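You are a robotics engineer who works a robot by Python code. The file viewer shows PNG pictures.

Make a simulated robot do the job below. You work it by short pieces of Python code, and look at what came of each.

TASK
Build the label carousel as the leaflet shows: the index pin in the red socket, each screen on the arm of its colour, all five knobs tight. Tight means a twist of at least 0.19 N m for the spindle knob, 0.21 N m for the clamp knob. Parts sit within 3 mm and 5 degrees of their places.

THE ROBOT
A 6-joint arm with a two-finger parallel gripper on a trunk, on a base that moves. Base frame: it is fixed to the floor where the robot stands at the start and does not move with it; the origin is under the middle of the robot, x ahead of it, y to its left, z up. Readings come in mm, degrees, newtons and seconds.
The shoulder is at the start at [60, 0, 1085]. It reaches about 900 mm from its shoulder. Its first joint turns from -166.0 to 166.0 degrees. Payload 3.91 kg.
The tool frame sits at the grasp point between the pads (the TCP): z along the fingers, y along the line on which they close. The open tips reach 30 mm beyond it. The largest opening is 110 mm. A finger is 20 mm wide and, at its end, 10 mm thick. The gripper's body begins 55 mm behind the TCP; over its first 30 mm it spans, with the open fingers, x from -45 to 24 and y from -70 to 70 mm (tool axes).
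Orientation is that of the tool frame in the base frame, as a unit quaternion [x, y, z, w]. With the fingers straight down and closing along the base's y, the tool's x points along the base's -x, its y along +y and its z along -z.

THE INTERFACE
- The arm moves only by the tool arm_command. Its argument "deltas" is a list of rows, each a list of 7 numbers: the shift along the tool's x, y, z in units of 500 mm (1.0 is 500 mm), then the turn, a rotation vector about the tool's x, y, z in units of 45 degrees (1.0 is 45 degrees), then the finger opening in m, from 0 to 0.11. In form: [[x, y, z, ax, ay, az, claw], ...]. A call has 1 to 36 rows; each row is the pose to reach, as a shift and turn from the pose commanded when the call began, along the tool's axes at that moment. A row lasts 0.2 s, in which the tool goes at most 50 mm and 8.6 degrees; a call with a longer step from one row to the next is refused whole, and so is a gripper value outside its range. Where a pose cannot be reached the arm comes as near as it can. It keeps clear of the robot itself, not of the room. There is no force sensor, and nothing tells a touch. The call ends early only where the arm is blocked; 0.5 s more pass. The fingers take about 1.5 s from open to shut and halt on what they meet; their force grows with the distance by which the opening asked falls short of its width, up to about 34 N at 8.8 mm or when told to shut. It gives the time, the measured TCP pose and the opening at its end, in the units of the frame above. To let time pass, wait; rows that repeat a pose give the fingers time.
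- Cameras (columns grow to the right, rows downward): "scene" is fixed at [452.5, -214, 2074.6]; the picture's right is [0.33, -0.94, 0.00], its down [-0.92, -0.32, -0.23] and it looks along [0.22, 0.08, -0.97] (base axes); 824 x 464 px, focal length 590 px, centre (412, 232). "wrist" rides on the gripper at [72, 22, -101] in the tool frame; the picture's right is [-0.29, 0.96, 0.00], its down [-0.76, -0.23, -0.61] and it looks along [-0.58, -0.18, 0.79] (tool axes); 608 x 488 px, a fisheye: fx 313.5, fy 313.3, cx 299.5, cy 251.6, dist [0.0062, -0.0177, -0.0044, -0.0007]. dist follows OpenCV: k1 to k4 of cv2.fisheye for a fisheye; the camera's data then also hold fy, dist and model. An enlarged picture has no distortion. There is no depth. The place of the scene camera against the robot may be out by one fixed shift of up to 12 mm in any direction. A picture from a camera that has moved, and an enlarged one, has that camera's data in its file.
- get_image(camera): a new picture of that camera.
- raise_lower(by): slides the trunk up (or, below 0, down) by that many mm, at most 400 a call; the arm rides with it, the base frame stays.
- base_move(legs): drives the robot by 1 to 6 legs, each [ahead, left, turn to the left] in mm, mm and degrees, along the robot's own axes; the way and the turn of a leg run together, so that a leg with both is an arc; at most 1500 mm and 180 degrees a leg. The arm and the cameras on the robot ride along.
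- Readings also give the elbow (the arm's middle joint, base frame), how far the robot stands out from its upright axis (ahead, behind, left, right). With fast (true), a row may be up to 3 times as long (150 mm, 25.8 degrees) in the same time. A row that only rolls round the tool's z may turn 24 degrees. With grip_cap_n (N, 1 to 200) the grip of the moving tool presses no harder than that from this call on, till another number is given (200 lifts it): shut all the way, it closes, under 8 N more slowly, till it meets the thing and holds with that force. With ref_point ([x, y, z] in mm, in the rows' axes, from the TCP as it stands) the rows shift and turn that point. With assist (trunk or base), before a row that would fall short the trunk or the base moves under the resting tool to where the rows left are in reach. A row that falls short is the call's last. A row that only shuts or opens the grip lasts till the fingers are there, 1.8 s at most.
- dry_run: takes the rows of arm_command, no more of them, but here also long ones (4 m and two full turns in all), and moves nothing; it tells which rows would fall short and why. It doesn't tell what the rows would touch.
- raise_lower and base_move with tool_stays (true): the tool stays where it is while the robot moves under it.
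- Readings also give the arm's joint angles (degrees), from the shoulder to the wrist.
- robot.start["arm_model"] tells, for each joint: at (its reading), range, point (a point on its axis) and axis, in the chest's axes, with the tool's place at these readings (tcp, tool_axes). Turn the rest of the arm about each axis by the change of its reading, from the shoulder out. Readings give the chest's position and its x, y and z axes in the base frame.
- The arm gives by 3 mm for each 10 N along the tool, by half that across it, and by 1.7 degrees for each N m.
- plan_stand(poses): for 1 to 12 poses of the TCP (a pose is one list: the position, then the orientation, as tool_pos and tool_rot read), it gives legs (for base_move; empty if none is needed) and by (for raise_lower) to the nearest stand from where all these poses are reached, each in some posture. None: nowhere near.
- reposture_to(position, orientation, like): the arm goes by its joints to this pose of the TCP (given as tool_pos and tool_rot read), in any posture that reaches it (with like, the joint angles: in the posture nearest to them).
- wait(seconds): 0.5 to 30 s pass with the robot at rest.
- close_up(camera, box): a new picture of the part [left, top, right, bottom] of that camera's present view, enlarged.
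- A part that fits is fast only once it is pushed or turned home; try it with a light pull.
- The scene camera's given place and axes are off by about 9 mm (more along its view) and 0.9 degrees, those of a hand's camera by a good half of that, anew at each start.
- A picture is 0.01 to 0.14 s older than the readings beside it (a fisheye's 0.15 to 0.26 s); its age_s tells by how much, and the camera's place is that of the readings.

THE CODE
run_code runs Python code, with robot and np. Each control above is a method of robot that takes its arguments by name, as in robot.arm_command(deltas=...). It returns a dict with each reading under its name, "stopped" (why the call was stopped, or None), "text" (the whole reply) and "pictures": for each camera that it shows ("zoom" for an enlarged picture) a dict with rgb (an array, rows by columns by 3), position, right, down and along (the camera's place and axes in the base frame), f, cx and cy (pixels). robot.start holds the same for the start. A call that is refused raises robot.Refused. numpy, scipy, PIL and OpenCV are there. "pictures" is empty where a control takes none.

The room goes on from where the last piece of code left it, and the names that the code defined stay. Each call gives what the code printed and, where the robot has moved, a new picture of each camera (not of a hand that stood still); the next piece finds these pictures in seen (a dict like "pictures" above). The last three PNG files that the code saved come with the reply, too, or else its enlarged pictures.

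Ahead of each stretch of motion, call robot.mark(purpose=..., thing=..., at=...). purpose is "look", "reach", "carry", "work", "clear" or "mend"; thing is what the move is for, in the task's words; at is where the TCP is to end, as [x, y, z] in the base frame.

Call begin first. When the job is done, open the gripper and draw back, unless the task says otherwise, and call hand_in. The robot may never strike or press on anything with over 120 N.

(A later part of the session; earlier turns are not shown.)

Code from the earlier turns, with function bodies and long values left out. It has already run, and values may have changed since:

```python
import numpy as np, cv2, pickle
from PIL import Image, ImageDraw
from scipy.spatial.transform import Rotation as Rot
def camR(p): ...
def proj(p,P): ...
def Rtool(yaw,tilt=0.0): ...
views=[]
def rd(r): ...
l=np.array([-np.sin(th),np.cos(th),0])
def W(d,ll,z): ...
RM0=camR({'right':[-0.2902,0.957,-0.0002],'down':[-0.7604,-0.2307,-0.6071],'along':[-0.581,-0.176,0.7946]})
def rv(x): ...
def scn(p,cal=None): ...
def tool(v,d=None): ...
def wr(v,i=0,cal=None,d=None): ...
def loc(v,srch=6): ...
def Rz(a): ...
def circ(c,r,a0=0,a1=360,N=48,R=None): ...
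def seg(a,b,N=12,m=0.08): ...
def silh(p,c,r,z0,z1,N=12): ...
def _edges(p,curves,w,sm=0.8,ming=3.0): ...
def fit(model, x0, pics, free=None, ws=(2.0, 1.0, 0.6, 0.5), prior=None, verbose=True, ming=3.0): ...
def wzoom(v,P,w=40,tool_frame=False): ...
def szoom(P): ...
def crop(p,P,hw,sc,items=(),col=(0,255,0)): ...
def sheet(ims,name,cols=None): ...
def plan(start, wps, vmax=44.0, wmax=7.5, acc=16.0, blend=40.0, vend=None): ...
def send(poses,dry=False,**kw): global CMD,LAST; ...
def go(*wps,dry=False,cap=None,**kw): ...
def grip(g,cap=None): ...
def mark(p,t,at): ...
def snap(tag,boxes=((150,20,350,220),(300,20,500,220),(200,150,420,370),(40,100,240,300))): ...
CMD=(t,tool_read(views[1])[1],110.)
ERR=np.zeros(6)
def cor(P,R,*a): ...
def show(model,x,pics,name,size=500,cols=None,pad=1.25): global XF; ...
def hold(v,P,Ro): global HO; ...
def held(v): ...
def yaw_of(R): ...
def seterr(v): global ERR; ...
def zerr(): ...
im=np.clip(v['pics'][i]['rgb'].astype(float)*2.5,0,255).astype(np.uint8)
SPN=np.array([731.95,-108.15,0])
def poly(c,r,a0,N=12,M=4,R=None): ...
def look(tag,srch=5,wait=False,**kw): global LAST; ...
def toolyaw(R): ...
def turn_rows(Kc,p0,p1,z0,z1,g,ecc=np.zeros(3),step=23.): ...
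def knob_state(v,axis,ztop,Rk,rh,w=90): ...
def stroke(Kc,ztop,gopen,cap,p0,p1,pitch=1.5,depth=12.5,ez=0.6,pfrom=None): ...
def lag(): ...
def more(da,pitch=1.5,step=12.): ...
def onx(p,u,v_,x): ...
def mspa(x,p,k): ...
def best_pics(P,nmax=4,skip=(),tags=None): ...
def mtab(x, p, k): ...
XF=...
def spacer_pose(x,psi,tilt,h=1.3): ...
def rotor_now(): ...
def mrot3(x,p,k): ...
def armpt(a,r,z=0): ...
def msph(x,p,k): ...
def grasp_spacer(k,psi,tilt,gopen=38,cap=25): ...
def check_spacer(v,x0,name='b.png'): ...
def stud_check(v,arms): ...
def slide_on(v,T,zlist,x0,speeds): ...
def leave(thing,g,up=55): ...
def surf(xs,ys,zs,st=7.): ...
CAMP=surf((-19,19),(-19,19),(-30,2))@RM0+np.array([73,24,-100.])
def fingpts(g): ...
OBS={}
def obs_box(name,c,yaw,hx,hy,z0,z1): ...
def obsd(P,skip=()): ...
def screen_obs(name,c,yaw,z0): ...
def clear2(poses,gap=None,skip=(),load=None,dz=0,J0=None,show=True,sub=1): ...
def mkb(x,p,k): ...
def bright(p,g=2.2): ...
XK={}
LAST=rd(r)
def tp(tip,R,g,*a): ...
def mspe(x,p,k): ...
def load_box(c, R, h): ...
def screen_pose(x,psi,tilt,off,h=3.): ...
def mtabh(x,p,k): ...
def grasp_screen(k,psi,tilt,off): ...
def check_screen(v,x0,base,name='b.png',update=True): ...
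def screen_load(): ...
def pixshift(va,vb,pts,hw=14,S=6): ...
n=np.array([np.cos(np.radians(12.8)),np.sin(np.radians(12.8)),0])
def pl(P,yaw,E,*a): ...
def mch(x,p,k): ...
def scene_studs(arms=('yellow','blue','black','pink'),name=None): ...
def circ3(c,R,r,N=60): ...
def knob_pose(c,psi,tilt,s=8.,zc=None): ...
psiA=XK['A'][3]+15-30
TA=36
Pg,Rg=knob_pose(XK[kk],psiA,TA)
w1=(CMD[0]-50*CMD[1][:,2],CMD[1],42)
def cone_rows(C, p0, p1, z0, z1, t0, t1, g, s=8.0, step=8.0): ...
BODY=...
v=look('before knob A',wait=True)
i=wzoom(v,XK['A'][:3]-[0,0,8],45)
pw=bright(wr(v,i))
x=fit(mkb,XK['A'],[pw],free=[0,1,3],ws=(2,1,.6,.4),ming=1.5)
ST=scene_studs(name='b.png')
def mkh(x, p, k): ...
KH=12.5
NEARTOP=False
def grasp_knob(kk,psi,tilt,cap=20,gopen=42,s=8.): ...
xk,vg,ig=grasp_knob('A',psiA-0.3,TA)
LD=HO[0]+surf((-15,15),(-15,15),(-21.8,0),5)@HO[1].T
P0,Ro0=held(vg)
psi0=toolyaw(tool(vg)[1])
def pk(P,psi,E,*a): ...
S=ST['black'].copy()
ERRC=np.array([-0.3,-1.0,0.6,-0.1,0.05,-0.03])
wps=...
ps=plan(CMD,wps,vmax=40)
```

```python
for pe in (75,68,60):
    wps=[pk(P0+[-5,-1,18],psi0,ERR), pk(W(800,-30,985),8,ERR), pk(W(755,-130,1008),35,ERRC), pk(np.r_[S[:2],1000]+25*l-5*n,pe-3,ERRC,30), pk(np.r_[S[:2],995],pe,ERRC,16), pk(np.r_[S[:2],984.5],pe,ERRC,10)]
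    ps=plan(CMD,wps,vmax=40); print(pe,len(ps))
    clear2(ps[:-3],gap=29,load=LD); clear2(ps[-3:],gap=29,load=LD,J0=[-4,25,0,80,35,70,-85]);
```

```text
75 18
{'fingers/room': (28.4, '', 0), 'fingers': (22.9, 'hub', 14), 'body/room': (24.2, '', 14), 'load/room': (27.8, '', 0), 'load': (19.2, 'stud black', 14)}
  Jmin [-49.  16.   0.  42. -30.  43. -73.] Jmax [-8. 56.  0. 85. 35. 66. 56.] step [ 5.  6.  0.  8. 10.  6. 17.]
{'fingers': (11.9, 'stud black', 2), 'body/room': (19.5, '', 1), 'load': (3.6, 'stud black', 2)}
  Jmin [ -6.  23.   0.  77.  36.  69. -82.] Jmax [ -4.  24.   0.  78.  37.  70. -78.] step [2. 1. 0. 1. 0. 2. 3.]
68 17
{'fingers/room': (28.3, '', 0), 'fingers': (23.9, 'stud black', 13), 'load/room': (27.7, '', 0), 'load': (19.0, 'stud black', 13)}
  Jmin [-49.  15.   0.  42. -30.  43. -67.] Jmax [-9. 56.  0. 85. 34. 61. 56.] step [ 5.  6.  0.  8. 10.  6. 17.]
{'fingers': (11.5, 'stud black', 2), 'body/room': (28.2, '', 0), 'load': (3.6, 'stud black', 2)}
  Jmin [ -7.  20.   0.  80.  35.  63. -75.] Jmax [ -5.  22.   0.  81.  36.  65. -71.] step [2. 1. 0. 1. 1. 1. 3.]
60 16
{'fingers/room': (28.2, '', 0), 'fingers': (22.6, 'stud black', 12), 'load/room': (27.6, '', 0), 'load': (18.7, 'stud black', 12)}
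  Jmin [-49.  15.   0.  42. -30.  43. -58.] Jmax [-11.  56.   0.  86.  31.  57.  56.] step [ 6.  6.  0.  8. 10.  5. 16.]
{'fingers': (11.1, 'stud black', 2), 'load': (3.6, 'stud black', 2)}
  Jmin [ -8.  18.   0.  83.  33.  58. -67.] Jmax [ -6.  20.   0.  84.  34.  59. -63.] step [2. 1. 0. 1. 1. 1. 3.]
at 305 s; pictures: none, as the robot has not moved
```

```python
pe=72
wps=[pk(P0+[-5,-1,18],psi0,ERR), pk(W(800,-30,985),8,ERR), pk(W(755,-130,1008),35,ERRC), pk(np.r_[S[:2],1000]+25*l-5*n,pe-3,ERRC,30), pk(np.r_[S[:2],995],pe,ERRC,16), pk(np.r_[S[:2],984.5],pe,ERRC,10)]
ps=plan(CMD,wps,vmax=38,wmax=6.5)
mark('carry','black knob',pk(np.r_[S[:2],972],pe,ERRC)[0])
send(ps)
v=look('knob A over stud',wait=True); P,Ro_=held(v); print(P-S,Rot.from_matrix(Rz(-yaw_of(Ro_))@Ro_).as_rotvec(degrees=True))
i=wzoom(v,P-[0,0,20],55); pw=bright(wr(v,i))
y=fit(mkb,[*P,toolyaw(tool(v)[1])+15,14.84,4.26],[pw],free=[0,1],ws=(1,.6,.4),ming=1.5); print(y[:3]-P)
its=mkb(y,pw,0)+[circ(S,2.95,N=20),circ(S-[0,0,1.2],3.95,N=20),circ(P-[0,0,21.8],8.7,N=40)]
crop(pw,P-[0,0,20],300,1.3,its,(255,0,255))[0].save('a.png')
zs=szoom(P); Image.fromarray(zs['rgb']).save('b.png')
```

```text
rows 19 t 309.1 pos [797.9, -105.0, 995.9] err [ 0.5 -0.3  0.7] rot err [-0.19 -0.02 -0.22] gap 27.8 J [-4.4, 23.4, 0.0, 78.6, 36.5, 66.9, -78.7]
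ERR [-0.39 -1.31  0.61  0.01  0.06 -0.08]
   loc 117 0.14 [-1.37 -0.89 -0.72  0.06  0.09  0.11]
[-0.08 -0.29 26.23] [ 0.04 -0.11  0.  ]
fit [800.75 -93.46 984.53  86.92  14.84   4.26] med 0.032 n 50 sd [0.1  0.12]
[-0.08 -0.17  0.  ]
at 310 s; pictures: scene, wrist, a.png, b.png
```

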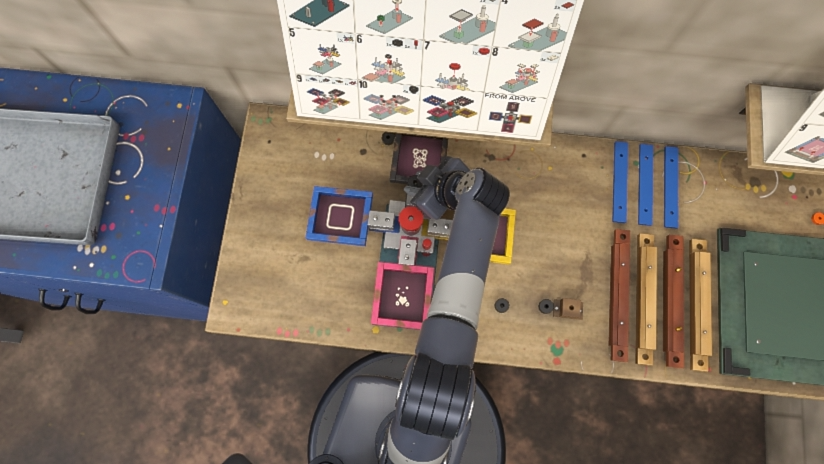

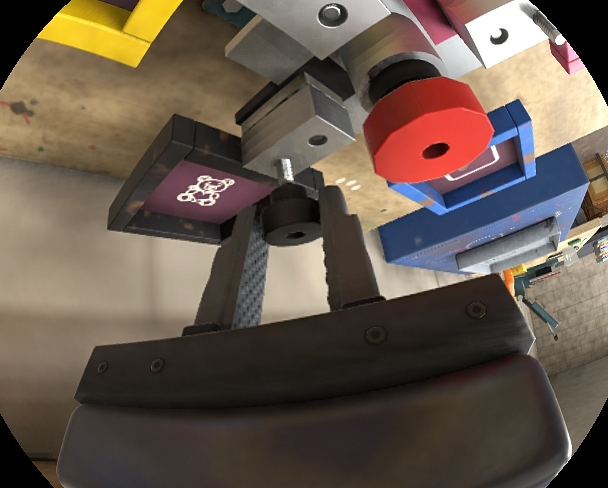

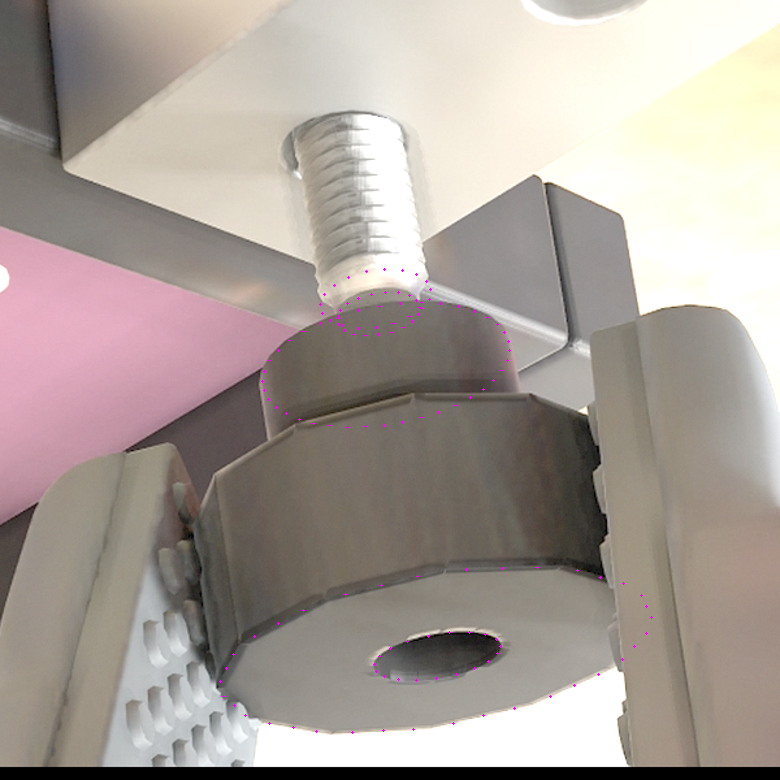

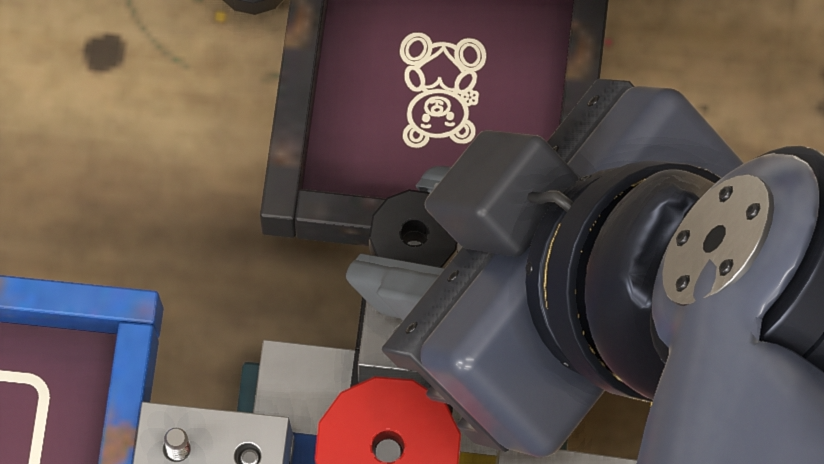

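```python
p=bright(scn(zs))
def mhole(x,p,k): return [circ(x[:3],x[3],N=32)]
def mkS(x,p,k):
    cs=poly(x[:3],x[4],x[3],M=4); c0=poly(np.zeros(3),XF[4],XF[3]); f=Rz(PSI)@[1,0,0]
    return [q for q,q0 in zip(cs,c0) if q0.mean(0)@f>0.5*XF[4]]+[circ(x[:3],x[5],N=32)]
PSI=toolyaw(tool(v)[1])
ys=fit(mkS,[*P,PSI+15,14.84,4.26],[p],free=[0,1],ws=(1,.6,.4),ming=1.5); print('scene knob - stud',ys[:2]-S[:2])
ys2=fit(mhole,[*P,4.26],[p],free=[0,1,3],ws=(1,.6,.4),ming=1.5); print('hole only',ys2[:2]-S[:2])
show(mkS,ys,[p],'a.png',500,pad=1.8)
def mstud(x,p,k): return silh(p,x[:2],x[3],947,956)
def stud_side(v,i,S):
    pw=wr(v,i); d=(S-pw['position']); d[2]=0; d/=np.linalg.norm(d); side=np.array([-d[1],d[0],0])
    m=lambda x,p,k: silh(p,(S+x[0]*side)[:2],x[1],947.5,956)
    y=fit(m,[0,3.85],[pw],ws=(.8,.5,.3),verbose=False,ming=2); return y,side,d
y,side,dv=stud_side(v,i,S); print(y,side,'knob side offset',(P-S)@side-y[0])
```

```text
fit [801.33 -92.71 984.53  86.92  14.84   4.26] med 0.087 n 43 sd [0.07 0.09]
scene knob - stud [0.42 0.29]
fit [801.3  -92.72 984.53   4.31] med 0.04 n 31 sd [0.08 0.09 0.06]
hole only [0.39 0.27]
[0.1  3.75] [-0.88  0.48  0.  ] knob side offset -0.17188280378809329
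at 310 s; pictures: a.png
```

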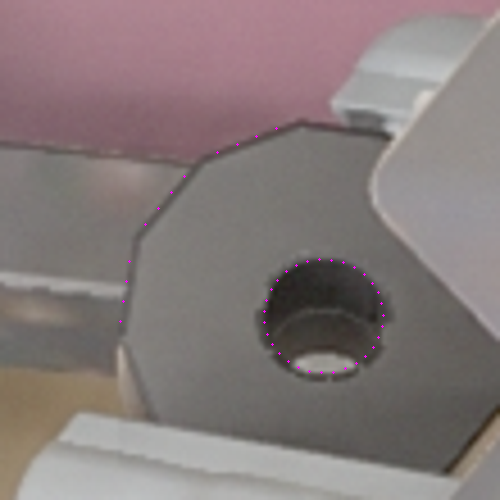

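```python
c0=CMD[0]-[0.25,0.12,P[2]]; R0_=CMD[1]
go((c0+[0,0,983.5],R0_,0,1.5),(c0+[0,0,976],R0_,0,3),blend=1)
e1=zerr()
if e1<2.2:
    go((c0+[0,0,971],R0_,0,3),blend=1)
v2=look('knob A on stud',wait=True); P,Ro_=held(v2); print(P-S,P[2])
i=wzoom(v2,P-[0,0,15],55); pw=bright(wr(v2,i))
y=fit(mkb,[*P,toolyaw(tool(v2)[1])+15,14.84,4.26],[pw],free=[0,1],ws=(1,.6,.4),ming=1.5); print(y[:3]-P)
Image.fromarray(pw['rgb']).save('a.png')
```

```text
rows 4 t 310.9 pos [798.5, -105.2, 987.2] err [ 1.3 -0.3  0.5] rot err [-0.19 -0.02 -0.22] gap 27.8 J [-4.5, 23.8, 0.0, 79.7, 36.8, 65.7, -79.6]
rows 2 t 311.6 pos [797.7, -105.1, 982.6] err [ 0.5 -0.2  0.9] rot err [-0.19 -0.02 -0.22] gap 27.8 J [-4.5, 24.0, 0.0, 80.3, 37.1, 65.1, -80.0]
ERR [-0.57 -0.54  0.9   0.06  0.1  -0.1 ]
   loc 108 0.11 [-0.88 -1.09 -0.38 -0.    0.05  0.05]
[-0.51  0.37 13.  ] 971.3024694196233
fit [800.29 -92.92 971.3   86.86  14.84   4.26] med 0.072 n 50 sd [0.1  0.14]
[-0.11 -0.3   0.  ]
at 312 s; pictures: scene, wrist, a.png
```

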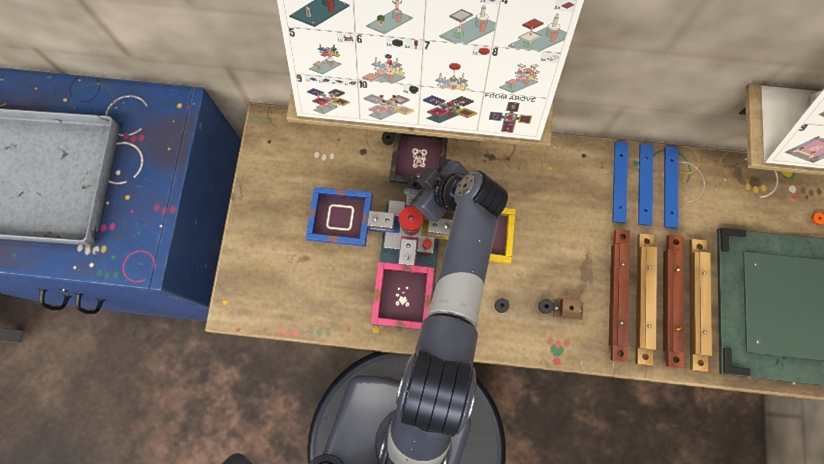

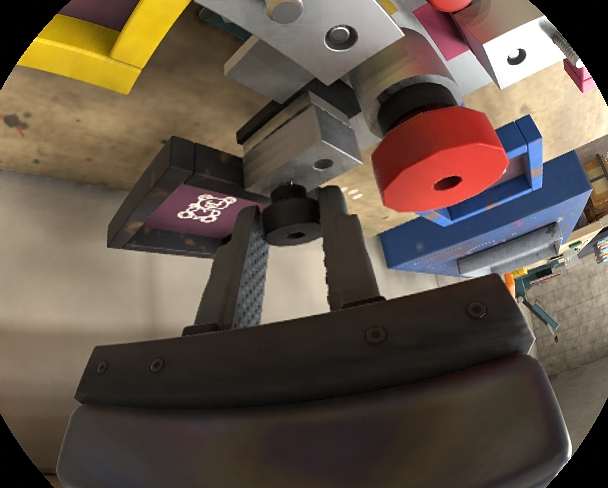

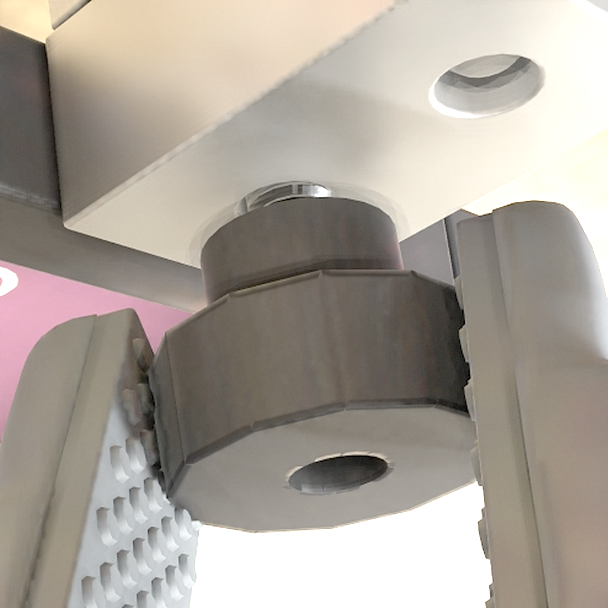

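```python
go((c0+[0,0,968.3],R0_,0,2),blend=1)
v2=look('knob A on stud',wait=True); P,Ro_=held(v2); print(P-S,P[2])
i=wzoom(v2,P-[0,0,15],55); pw=bright(wr(v2,i))
y=fit(mkb,[*P,toolyaw(tool(v2)[1])+15,14.84,4.26],[pw],free=[0,1],ws=(1,.6,.4),ming=1.5); print(y[:3]-P)
Image.fromarray(pw['rgb']).save('a.png')
```

```text
rows 2 t 312.6 pos [798.0, -105.4, 982.2] err [ 0.8 -0.5  3.2] rot err [ 0.18  0.03 -0.02] gap 27.8 J [-4.4, 24.1, 0.0, 80.3, 37.3, 65.1, -80.3]
ERR [-0.2  -1.14  3.03  0.29  0.03 -0.15]
   loc 104 0.12 [-1.69 -0.55 -0.47  0.01  0.13  0.03]
[-0.12 -0.19 12.48] 970.782935676414
fit [800.8  -93.28 970.78  86.81  14.84   4.26] med 0.089 n 48 sd [0.12 0.15]
[ 0.01 -0.1   0.  ]
at 313 s; pictures: scene, wrist, a.png
```

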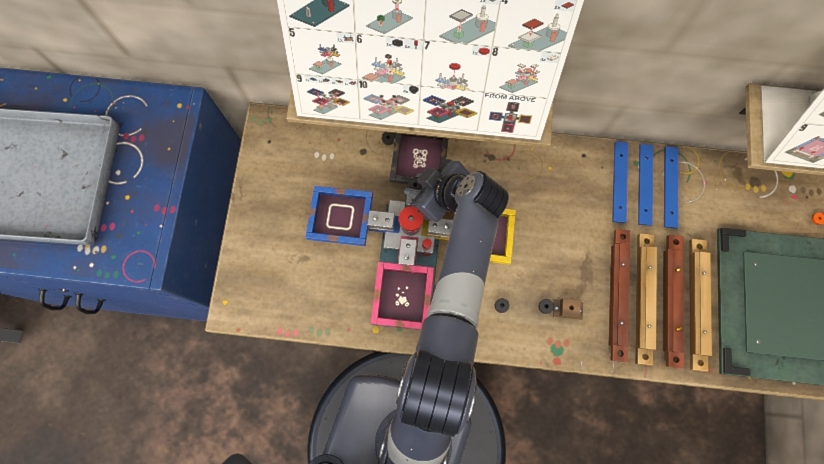

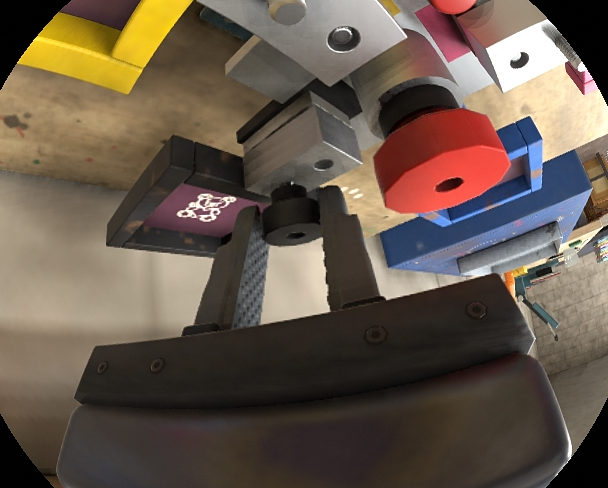

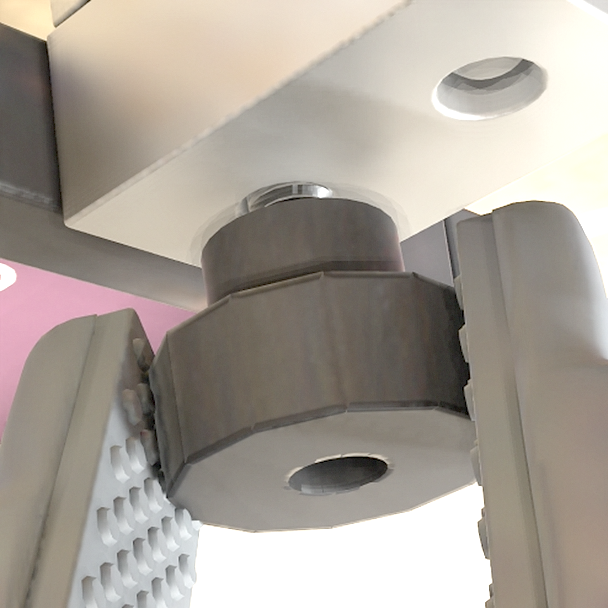

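```python
def Econe(psi): return np.array([-0.45,np.interp(psi,[-62,13,88],[-1.85,-1.35,-0.95]),0.65])
def cone(K,p0,p1,z0,z1,t0,t1,g,hp=None,step=8.0,E=Econe,s=8.):
    # z: height of the knob's top; hp: knob's top centre in the tool (else the standard grasp)
    N=max(int(np.ceil(np.hypot(p1-p0,t1-t0)/step))+1,3); w=np.r_[0.5,np.ones(N-2),0.5]; f=np.cumsum(w)/w.sum(); out=[]
    for a in f:
        ps_=p0+(p1-p0)*a; R=Rtool(ps_,t0+(t1-t0)*a); top=np.r_[K[:2],z0+(z1-z0)*a]
        P=top-R@hp if hp is not None else top-[0,0,6]-R@[0,0.3,30-s]
        out.append((P-E(ps_),rv([0.05,-0.05,0])@R,g))
    return out
K=S.copy(); tl=np.degrees(np.arccos(-tool(v2)[1][2,2])); print(tl)
ps=cone(K,72,-62,969.3,969.3,TA,TA,0,hp=HO[0]); print(ps[0][0]-CMD[0], np.degrees(Rot.from_matrix(ps[0][1]@CMD[1].T).as_rotvec()))
OBS['hub']=(np.array([731.95,-108.15,939.8]),Rz(13.2),np.array([17.,24.,39.8])); OBS['hub2']=(np.array([731.95,-108.15,939.8]),Rz(13.2),np.array([24.,12.,39.8]))
m,_=clear2(ps,gap=42,skip=('stud black','black tab','pin black'))
assert m>3
mark('work','black knob',ps[-1][0])
send(ps,grip_cap_n=14)
v2=look('knob A stroke 1',wait=True); P,Ro_=held(v2); print(P-S,P[2])
i=wzoom(v2,P-[0,0,15],55); pw=bright(wr(v2,i))
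y=fit(mkb,[*P,toolyaw(tool(v2)[1])+15,14.84,4.26],[pw],free=[0,1,3],ws=(1,.6,.4),ming=1.5); print(y[:3]-P)
Image.fromarray(pw['rgb']).save('a.png'); Image.fromarray(szoom(P)['rgb']).save('b.png')
```

```text
36.64993103588323
[-0.46  0.52  1.05] [-0.32  0.06 -4.  ]
{'fingers': (2.2, 'hub2', 14), 'body/room': (28.3, '', 17), 'body': (28.4, 'hub2', 13), 'wrist/room': (28.4, '', 17), 'neck/room': (28.3, '', 17)}
  Jmin [-34.  14.   0.  66. -37.  37. -77.] Jmax [ -5.  34.   0.  93.  36.  85. 101.] step [ 3.  3.  0.  4. 10.  6. 17.]
Traceback (most recent call last):
  File "code148", line 14, in <module>
    assert m>3
           ^^^
AssertionError
at 313 s; pictures: none, as the robot has not moved
```

```python
def cyl_clear(poses,g,cyls):
    best=(999,)
    for n_,q in enumerate(poses):
        for nm,H in (('fingers',fingpts(g if q[2]<5 else q[2])),('body',BODY),('cam',CAMP)):
            H=q[0]+H@q[1].T
            for k_,(c,r,z1) in cyls.items():
                d=np.hypot(np.maximum(np.linalg.norm(H[:,:2]-np.asarray(c)[:2],axis=1)-r,0),np.maximum(H[:,2]-z1,0)).min()
                if d<best[0]: best=(round(float(d),1),nm,k_,n_)
    return best
CY={'red':(SPN,24,979)}
print(cyl_clear(ps,28.5,CY),cyl_clear(ps[-1:],40,CY))
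print(cyl_clear(cone(K,-62,88,971,971,TA,20,40),40,CY),cyl_clear(cone(K,-62,88,966,966,20,20,40),40,CY))
for q in ('hub','hub2'): OBS.pop(q)
OBS['hub']=(np.array([731.95,-108.15,939.8]),Rz(13.2),np.array([17.,17.,39.8]))
clear2(cone(K,-62,88,971,971,TA,20,40),skip=('stud black','pin black'));clear2(cone(K,-62,88,965.7,965.7,20,20,40,s=7),skip=('stud black','pin black'));
```

```text
(7.6, 'fingers', 'red', 13) (9.0, 'fingers', 'red', 0)
(5.1, 'fingers', 'red', 2) (7.0, 'fingers', 'red', 1)
{'fingers': (8.0, 'black tab', 0), 'body/room': (14.9, '', 19), 'neck/room': (13.9, '', 19)}
  Jmin [ -34.   17.    0.   67.  144.  -83. -261.] Jmax [-10.  32.   0.  86. 200. -49. -82.] step [ 2.  3.  0.  4.  6.  6. 13.]
{'fingers': (5.0, 'black tab', 0), 'body/room': (19.2, '', 0), 'wrist/room': (29.5, '', 19), 'neck/room': (14.2, '', 19)}
  Jmin [-28.  21.   0.  65. -20.  59. -81.] Jmax [-10.  31.   0.  79.  20.  82.  88.] step [ 1.  2.  0.  2.  4.  4. 11.]
at 313 s; pictures: none, as the robot has not moved
```

```python
mark('work','black knob',ps[-1][0])
send(ps,grip_cap_n=14)
v2=look('knob A stroke 1',wait=True); P,Ro_=held(v2); print(P-S,P[2])
i=wzoom(v2,P-[0,0,15],55); pw=bright(wr(v2,i))
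y=fit(mkb,[*P,toolyaw(tool(v2)[1])+15,14.84,4.26],[pw],free=[0,1,3],ws=(1,.6,.4),ming=1.5); print(y[:3]-P)
Image.fromarray(pw['rgb']).save('a.png'); Image.fromarray(szoom(P)['rgb']).save('b.png')
```

```text
rows 18 t 317.2 pos [796.2, -79.8, 980.9] err [ 1.3 -0.2  0.9] rot err [-0.1  -0.07 -0.  ] gap 27.7 J [-34.1, 33.7, 0.0, 66.1, -36.1, 85.6, 100.9]
ERR [-0.94 -1.67  1.4  -0.54 -0.35 -0.08]
   loc 45 0.12 [-1.74 -1.66 -0.37 -0.16 -0.14  0.  ]
[-0.43  0.08 11.9 ] 970.1994948812654
fit [800.32 -92.62 970.2  -49.94  14.84   4.26] med 0.032 n 50 sd [0.08 0.13 3.52]
[-0.16  0.3   0.  ]
at 318 s; pictures: scene, wrist, a.png, b.png
```

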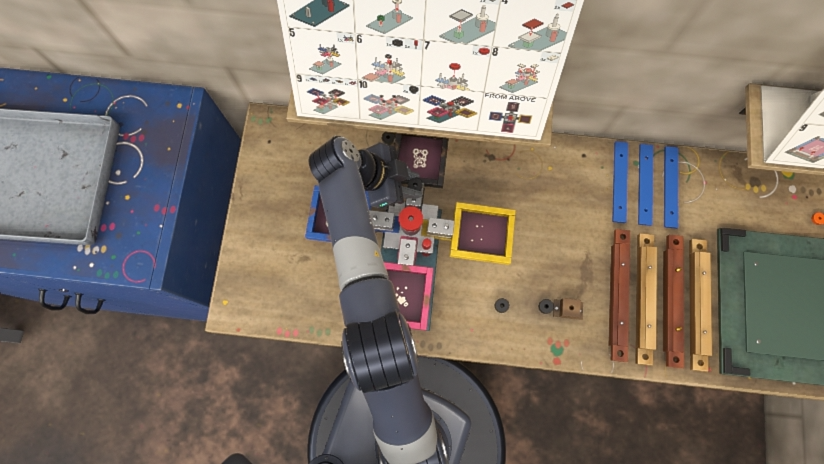

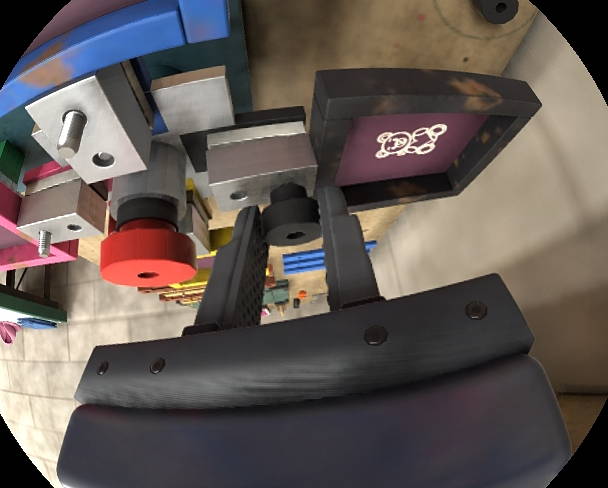

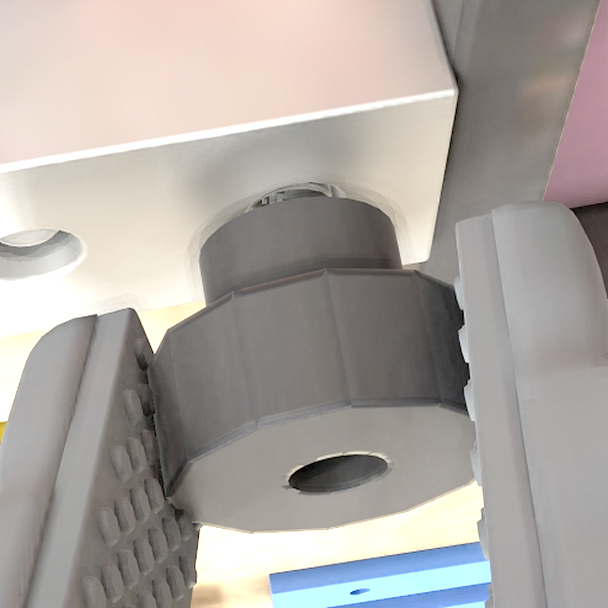

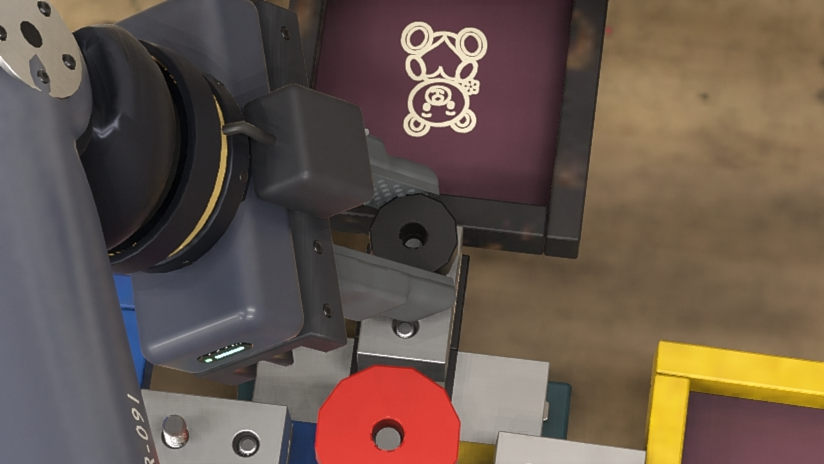

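```python
def knob_meas(v,K,z0,name=None,w=55):
    # height and phase of a gripped black knob on its stud, from the wrist camera
    t,R=tool(v); psi=toolyaw(R); i=wzoom(v,np.r_[K[:2],z0-10],w); pw=bright(wr(v,i)); f=Rz(psi)@[0,1,0]; fx=Rz(psi)@[1,0,0]
    def m(x,p,k):
        c=np.array([K[0],K[1],x[0]])+x[2]*f; c0=poly(np.zeros(3),14.84,XF[1]); vw=p['position']-c; vw[2]=0; vw/=np.linalg.norm(vw)
        top=[q for q,q0 in zip(poly(c,14.84,x[1],M=5),c0) if abs(q0.mean(0)@f)<0.75*14.84 and q0.mean(0)@vw<0]
        vert=[seg(c+Rz(x[1]+30*j)@[14.84,0,-2],c+Rz(x[1]+30*j)@[14.84,0,-10.5],5) for j in range(12) if (Rz(XF[1]+30*j)@[1,0,0])@vw>0.6]
        return top+[circ(c,4.26,N=24)]+vert
    best=None
    for dz in (-1,0,1):
      for ph in (psi+15,psi+25,psi+5):
        x=fit(m,[z0+dz,ph,0],[pw],ws=(1.2,.6,.4),verbose=False,ming=1.0)
        Q,Nn,G=_edges(pw,m(x,pw,0),4,ming=1.0); sc=np.mean(np.minimum(abs(((proj(pw,np.concatenate(m(x,pw,0)))-Q)*Nn).sum(1)),2.5))
        if best is None or sc<best[0]: best=(sc,x)
    x=best[1]; slip=(x[1]-psi)%30-15
    print('   knob top %.2f slip %.1f side %.2f score %.2f gap %.1f lag %.2f'%(x[0],slip,x[2],best[0],LAST['finger_gap'],lag()))
    global XF; XF=x.copy()
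    return x[0],slip,crop(pw,np.r_[K[:2],z0-10],260,0.8,m(x,pw,0),(255,0,255))[0]
def cstroke(K,zt,t0,cap,p0=88,p1=-62,tl=20,pitch=1.5,gopen=38,s=7.5):
    pf=toolyaw(CMD[1]); back=cone(K,pf,p0,zt,zt,t0,tl,gopen,step=8.45,s=s)
    send([(CMD[0],CMD[1],gopen)]+back+[(back[-1][0],back[-1][1],0)],grip_cap_n=cap)
    fw=cone(K,p0,p1,zt,zt-pitch*(p0-p1)/360-0.2,tl,tl,0,step=8.45,s=s); send(fw); return zt-pitch*(p0-p1)/360
zt=970.2; ims=[]
zt=cstroke(K,zt,TA,12)
v2=look('A s2',wait=False); z_,sl,im=knob_meas(v2,K,zt); im.save('a.png'); Image.fromarray(szoom(np.r_[K[:2],zt])['rgb']).save('b.png')
```

```text
rows 21 t 323.5 pos [802.5, -99.3, 985.6] err [1.1 0.4 0.9] rot err [-0.09 -0.01  0.01] gap 29.1 J [-10.1, 29.6, 0.0, 66.9, 19.8, 79.5, -80.8]
rows 19 t 327.7 pos [799.0, -84.7, 984.1] err [ 1.5 -0.2  0.2] rot err [-0.27  0.   -0.16] gap 28.0 J [-27.7, 32.2, 0.0, 63.1, -20.3, 84.8, 91.7]
ERR [-0.96 -2.36  0.9  -0.32 -0.19  0.55]
   loc 131 0.24 [-2.39 -2.09  0.22  0.06 -0.03  0.48]
Traceback (most recent call last):
  File "code151", line 25, in <module>
    v2=look('A s2',wait=False); z_,sl,im=knob_meas(v2,K,zt); im.save('a.png'); Image.fromarray(szoom(np.r_[K[:2],zt])['rgb']).save('b.png')
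                                         ~~~~~~~~~^^^^^^^^^
  File "code151", line 12, in knob_meas
    x=fit(m,[z0+dz,ph,0],[pw],ws=(1.2,.6,.4),verbose=False,ming=1.0)
ValueError: operands could not be broadcast together with shapes (59,2) (64,2)
at 328 s; pictures: scene, wrist, 1168_zoom.png, 1169_zoom.png, 1170_zoom.png
```

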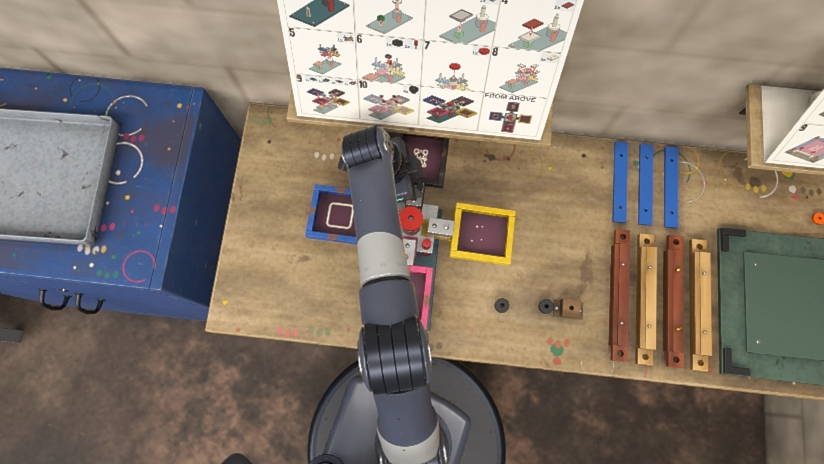

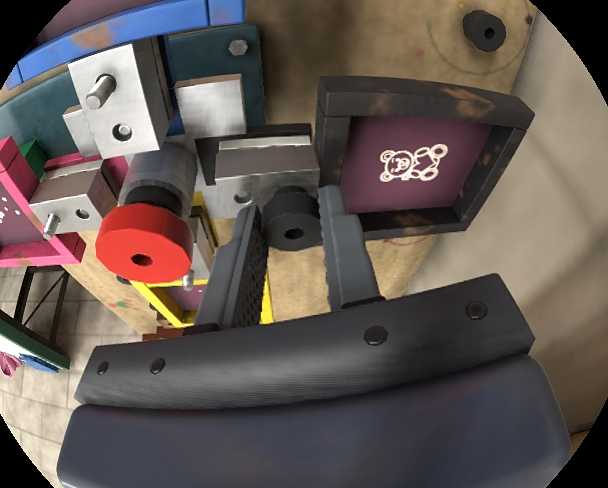

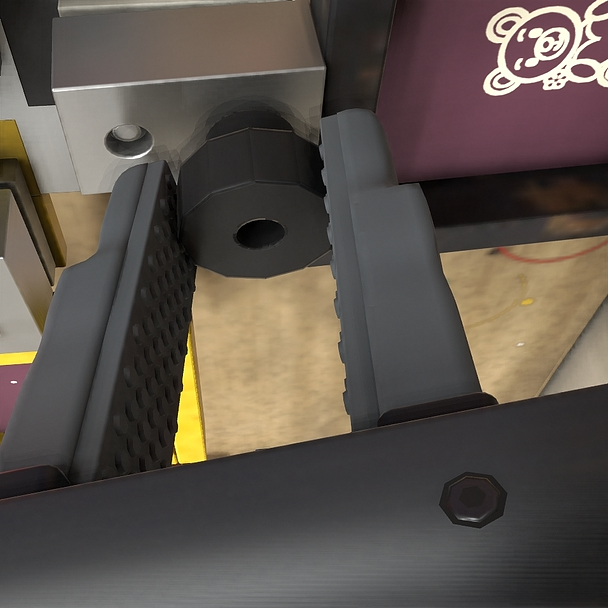

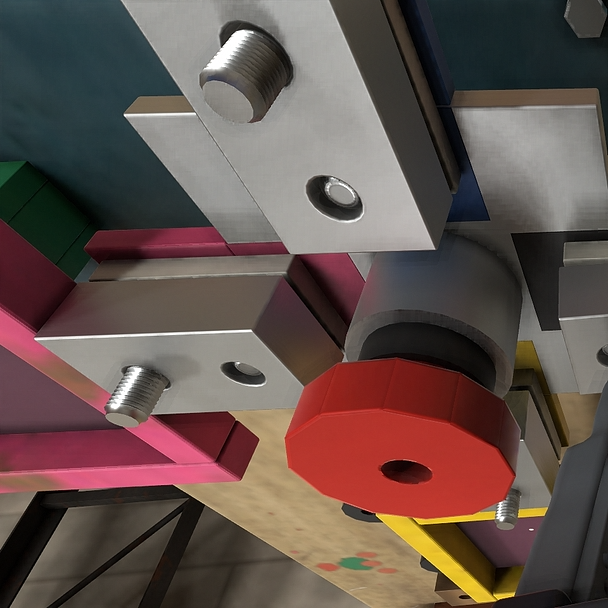

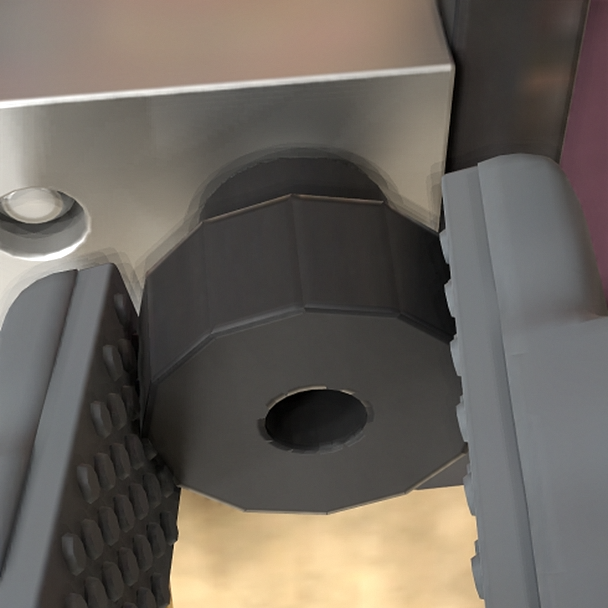

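```python
def knob_meas(v,K,z0,i=None,w=55):
    t,R=tool(v); psi=toolyaw(R); i=wzoom(v,np.r_[K[:2],z0-10],w) if i is None else i; pw=bright(wr(v,i)); f=Rz(psi)@[0,1,0]
    vw=pw['position']-np.r_[K[:2],z0]; vw[2]=0; vw/=np.linalg.norm(vw)
    def m(x,p,k):
        c=np.array([K[0],K[1],x[0]])+x[2]*f; c0=poly(np.zeros(3),14.84,XF[1])
        top=[q for q,q0 in zip(poly(c,14.84,x[1],M=5),c0) if abs(q0.mean(0)@f)<0.75*14.84 and q0.mean(0)@vw<0]
        lo=[q for q,q0 in zip(poly(c-[0,0,KH],14.84,x[1],M=5),c0) if abs(q0.mean(0)@f)<0.6*14.84 and q0.mean(0)@vw>0]
        return top+[circ(c,4.26,N=24)]+(lo if USELO else [])
    best=None
    for dz in (-1,0,1):
      for ph in (psi+15,psi+25,psi+5):
        x=fit(m,[z0+dz,ph,0],[pw],ws=(1.2,.6,.4),verbose=False,ming=1.0)
        Q,Nn,G=_edges(pw,m(x,pw,0),4,ming=1.0); sc=np.mean(np.minimum(abs(((proj(pw,np.concatenate(m(x,pw,0)))-Q)*Nn).sum(1)),2.5))
        if best is None or sc<best[0]: best=(sc,x)
    x=best[1]; slip=(x[1]-psi)%30-15
    print('   knob top %.2f slip %.1f side %.2f score %.2f gap %.1f lag %.2f'%(x[0],slip,x[2],best[0],LAST['finger_gap'],lag()))
    global XF; XF=x.copy()
    return x[0],slip,crop(pw,np.r_[K[:2],z0-6],250,0.8,m(x,pw,0),(255,0,255))[0]
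USELO=False
v2=look('A s2',wait=False); z_,sl,im=knob_meas(v2,K,zt); im.save('a.png')
```

```text
ERR [-0.9  -2.35  0.82 -0.33 -0.18  0.54]
   loc 127 0.22 [-2.33 -2.08  0.14  0.05 -0.02  0.47]
   knob top 970.55 slip 10.4 side -0.47 score 0.89 gap 28.0 lag -0.16
at 328 s; pictures: a.png
```

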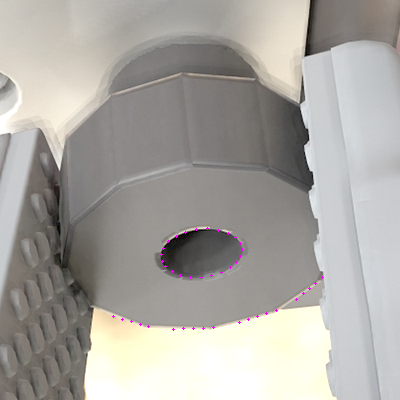

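```python
USELO=True; ims=[]
for KH in (11.5,12.0,12.5,13):
    print(KH,end=' '); z_,sl,im=knob_meas(v2,K,zt,i=len(v2['pics'])-1); ims.append(im)
sheet(ims,'a.png')
```

```text
11.5    knob top 970.33 slip 2.3 side -0.40 score 1.21 gap 28.0 lag -0.16
12.0    knob top 970.56 slip -4.4 side -0.46 score 1.04 gap 28.0 lag -0.16
12.5    knob top 970.57 slip -9.0 side -0.47 score 1.27 gap 28.0 lag -0.16
13    knob top 970.54 slip 13.8 side -0.47 score 1.14 gap 28.0 lag -0.16
at 328 s; pictures: a.png
```

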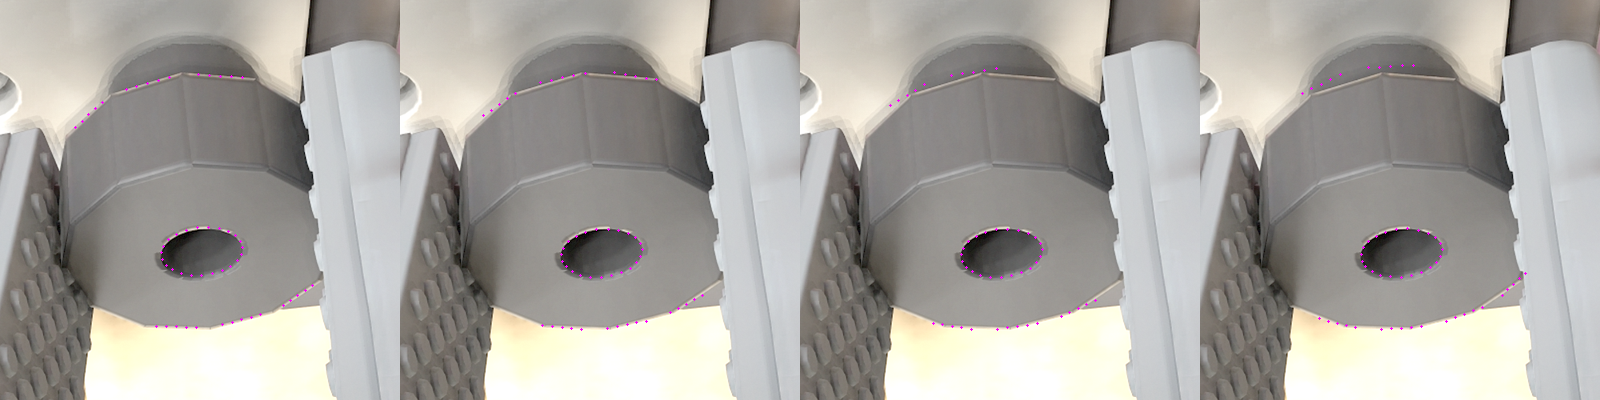

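```python
KH=11.55; ims=[]; zt=969.9
for j in range(3):
    zt=cstroke(K,zt,20,12)
    v2=look('A s',wait=False); z_,sl,im=knob_meas(v2,K,zt); ims.append(im)
sheet(ims,'a.png')
```

```text
rows 21 t 333.8 pos [803.2, -99.9, 984.8] err [ 1.8 -0.2  0.4] rot err [-0.1  -0.02  0.09] gap 29.3 J [-10.0, 29.7, 0.0, 66.8, 19.9, 79.7, -80.9]
rows 19 t 338.1 pos [798.7, -86.0, 985.4] err [ 1.2 -1.5  1.8] rot err [-0.31 -0.11 -0.24] gap 29.3 J [-27.7, 32.2, 0.0, 63.1, -20.3, 84.9, 92.1]
ERR [ 1.31 -1.06  1.7  -0.21 -0.05 -0.27]
Traceback (most recent call last):
  File "code154", line 4, in <module>
    v2=look('A s',wait=False); z_,sl,im=knob_meas(v2,K,zt); ims.append(im)
TypeError: unsupported operand type(s) for *: 'NoneType' and 'float'
at 338 s; pictures: scene, wrist, 1184_zoom.png, 1185_zoom.png, 1186_zoom.png
```

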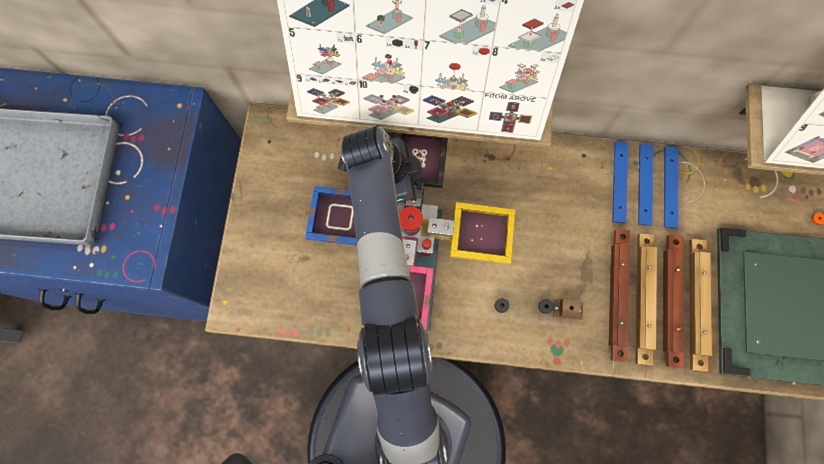

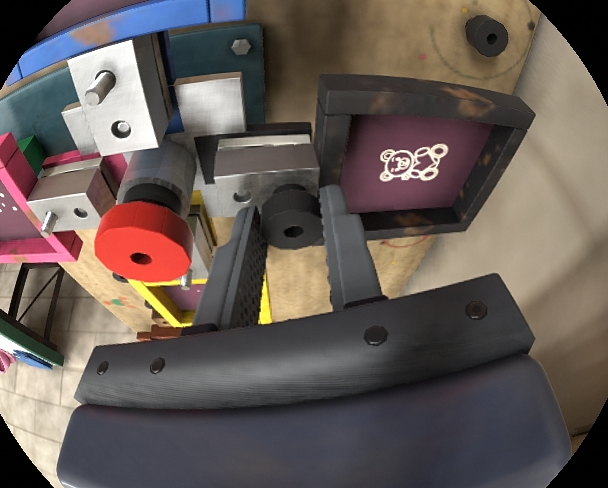

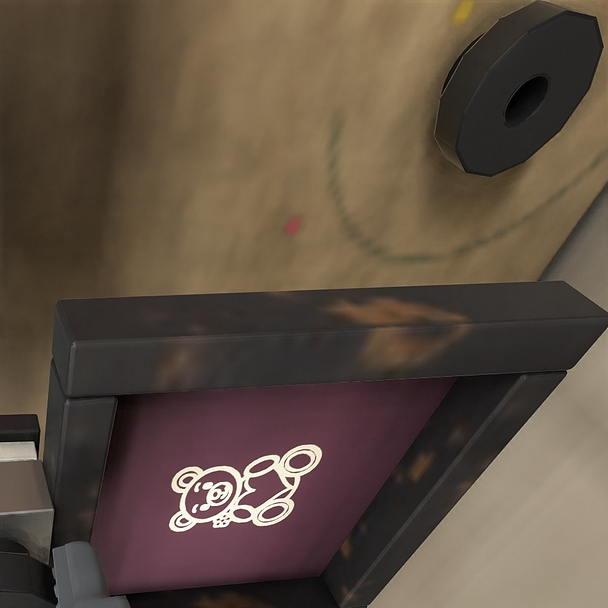

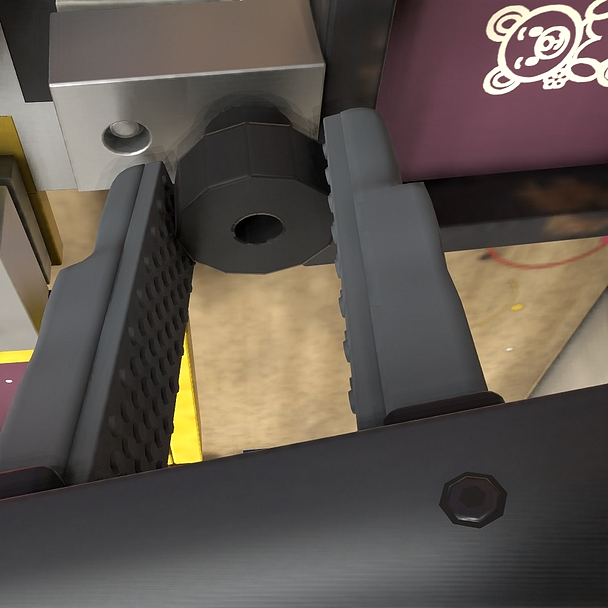

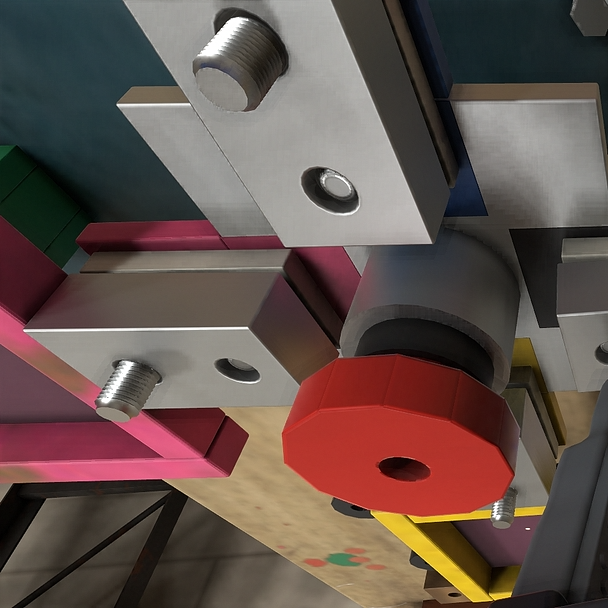

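```python
def look(tag,srch=5,wait=False,**kw):
    global LAST
    if wait: LAST=rd(robot.wait(seconds=0.5))
    v=snap(tag,**kw); o=loc(v,srch)
    if o[1] is None:
        v['d']=np.array([-1.8,-1.2,-0.2,0,0,0]); print('   loc failed'); return v
    seterr(v)
    if not wait and v['d'][2]>0.3: ERR[2]-=v['d'][2]
    print('   loc',o[0],np.round(o[1],2),o[2]); return v
vprev=[q for q in views if q['tag']=='A s2'][-1]
v2=look('A s3',wait=True); print(LAST['finger_gap'],LAST['tool_pos']); z_,sl,im=knob_meas(v2,K,zt)
sheet([Image.fromarray(bright(vprev['pics'][5])['rgb']),Image.fromarray(bright(v2['pics'][5])['rgb'])],'a.png')
```

```text
ERR [-1.43 -2.39  1.21 -0.33 -0.17 -0.11]
   loc 117 0.25 [-2.74 -1.32 -0.51 -0.15 -0.14  0.09]
29.3 [798.7, -86.0, 985.4]
   knob top 969.21 slip 4.9 side -1.40 score 1.09 gap 29.3 lag -0.14
at 339 s; pictures: scene, wrist, a.png
```

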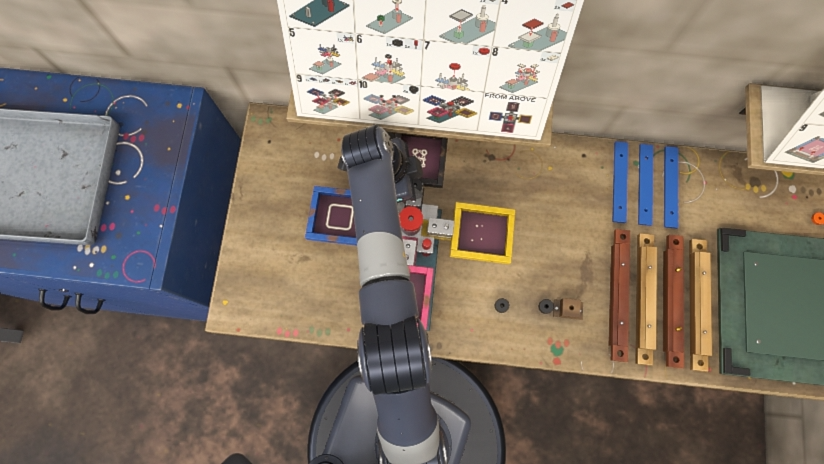

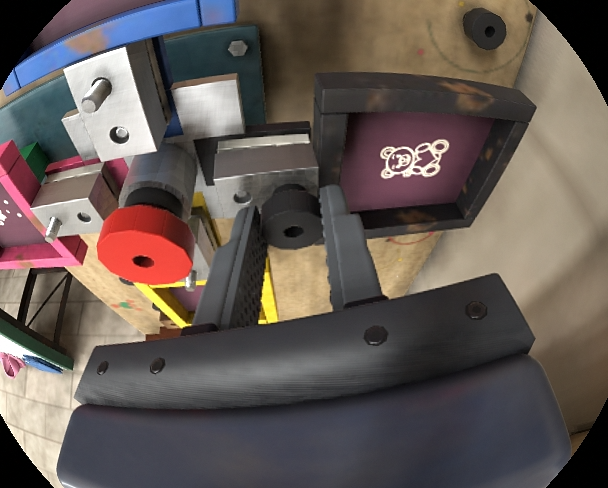

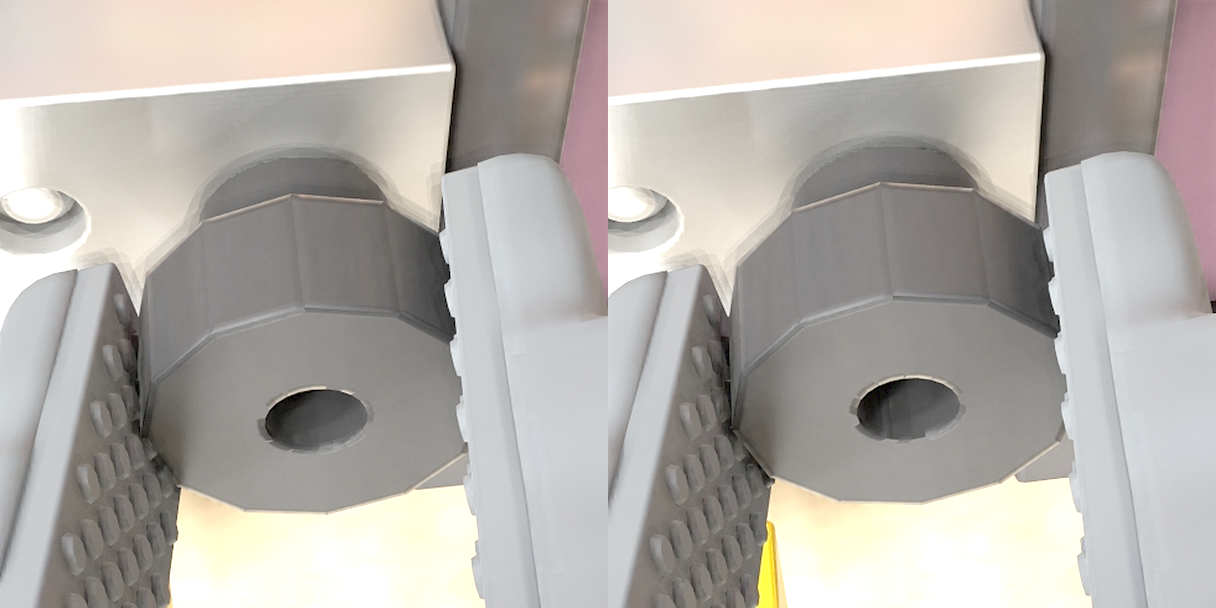

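```python
def cstroke(K,zt,t0,gs=23.5,p0=88,p1=-62,tl=20,pitch=1.5,gopen=38,s=7.5):
    pf=toolyaw(CMD[1]); back=cone(K,pf,p0,zt,zt,t0,tl,gopen,step=8.45,s=s)
    send([(CMD[0],CMD[1],gopen)]+back+[(back[-1][0],back[-1][1],gs)],grip_cap_n=200)
    fw=cone(K,p0,p1,zt,zt-pitch*(p0-p1)/360-0.2,tl,tl,gs,step=8.45,s=s); send(fw); return zt-pitch*(p0-p1)/360
vprev=v2; K=S+[-0.4,-0.2,0]
zt=cstroke(K,969.3,20)
v2=look('A s4',wait=True); z_,sl,im=knob_meas(v2,K,zt)
sheet([Image.fromarray(bright(vprev['pics'][5])['rgb']),Image.fromarray(bright(v2['pics'][5])['rgb'])],'a.png')
```

```text
rows 21 t 343.7 pos [801.8, -99.7, 983.5] err [ 0.8  0.2 -0.3] rot err [ 0.06 -0.19  0.07] gap 28.6 J [-10.0, 29.5, 0.0, 67.2, 19.9, 79.2, -80.9]
rows 19 t 347.8 pos [798.6, -85.3, 983.6] err [ 1.5 -0.6  0.6] rot err [-0.37  0.09 -0.02] gap 28.7 J [-27.7, 32.2, 0.0, 63.3, -20.3, 84.8, 91.8]
ERR [-0.74 -2.29  0.78 -0.36 -0.09  0.08]
   loc 121 0.19 [-2.92 -1.88 -0.75  0.05 -0.02  0.12]
   knob top 969.27 slip 2.5 side -0.38 score 1.16 gap 28.7 lag -0.02
at 348 s; pictures: scene, wrist, a.png
```

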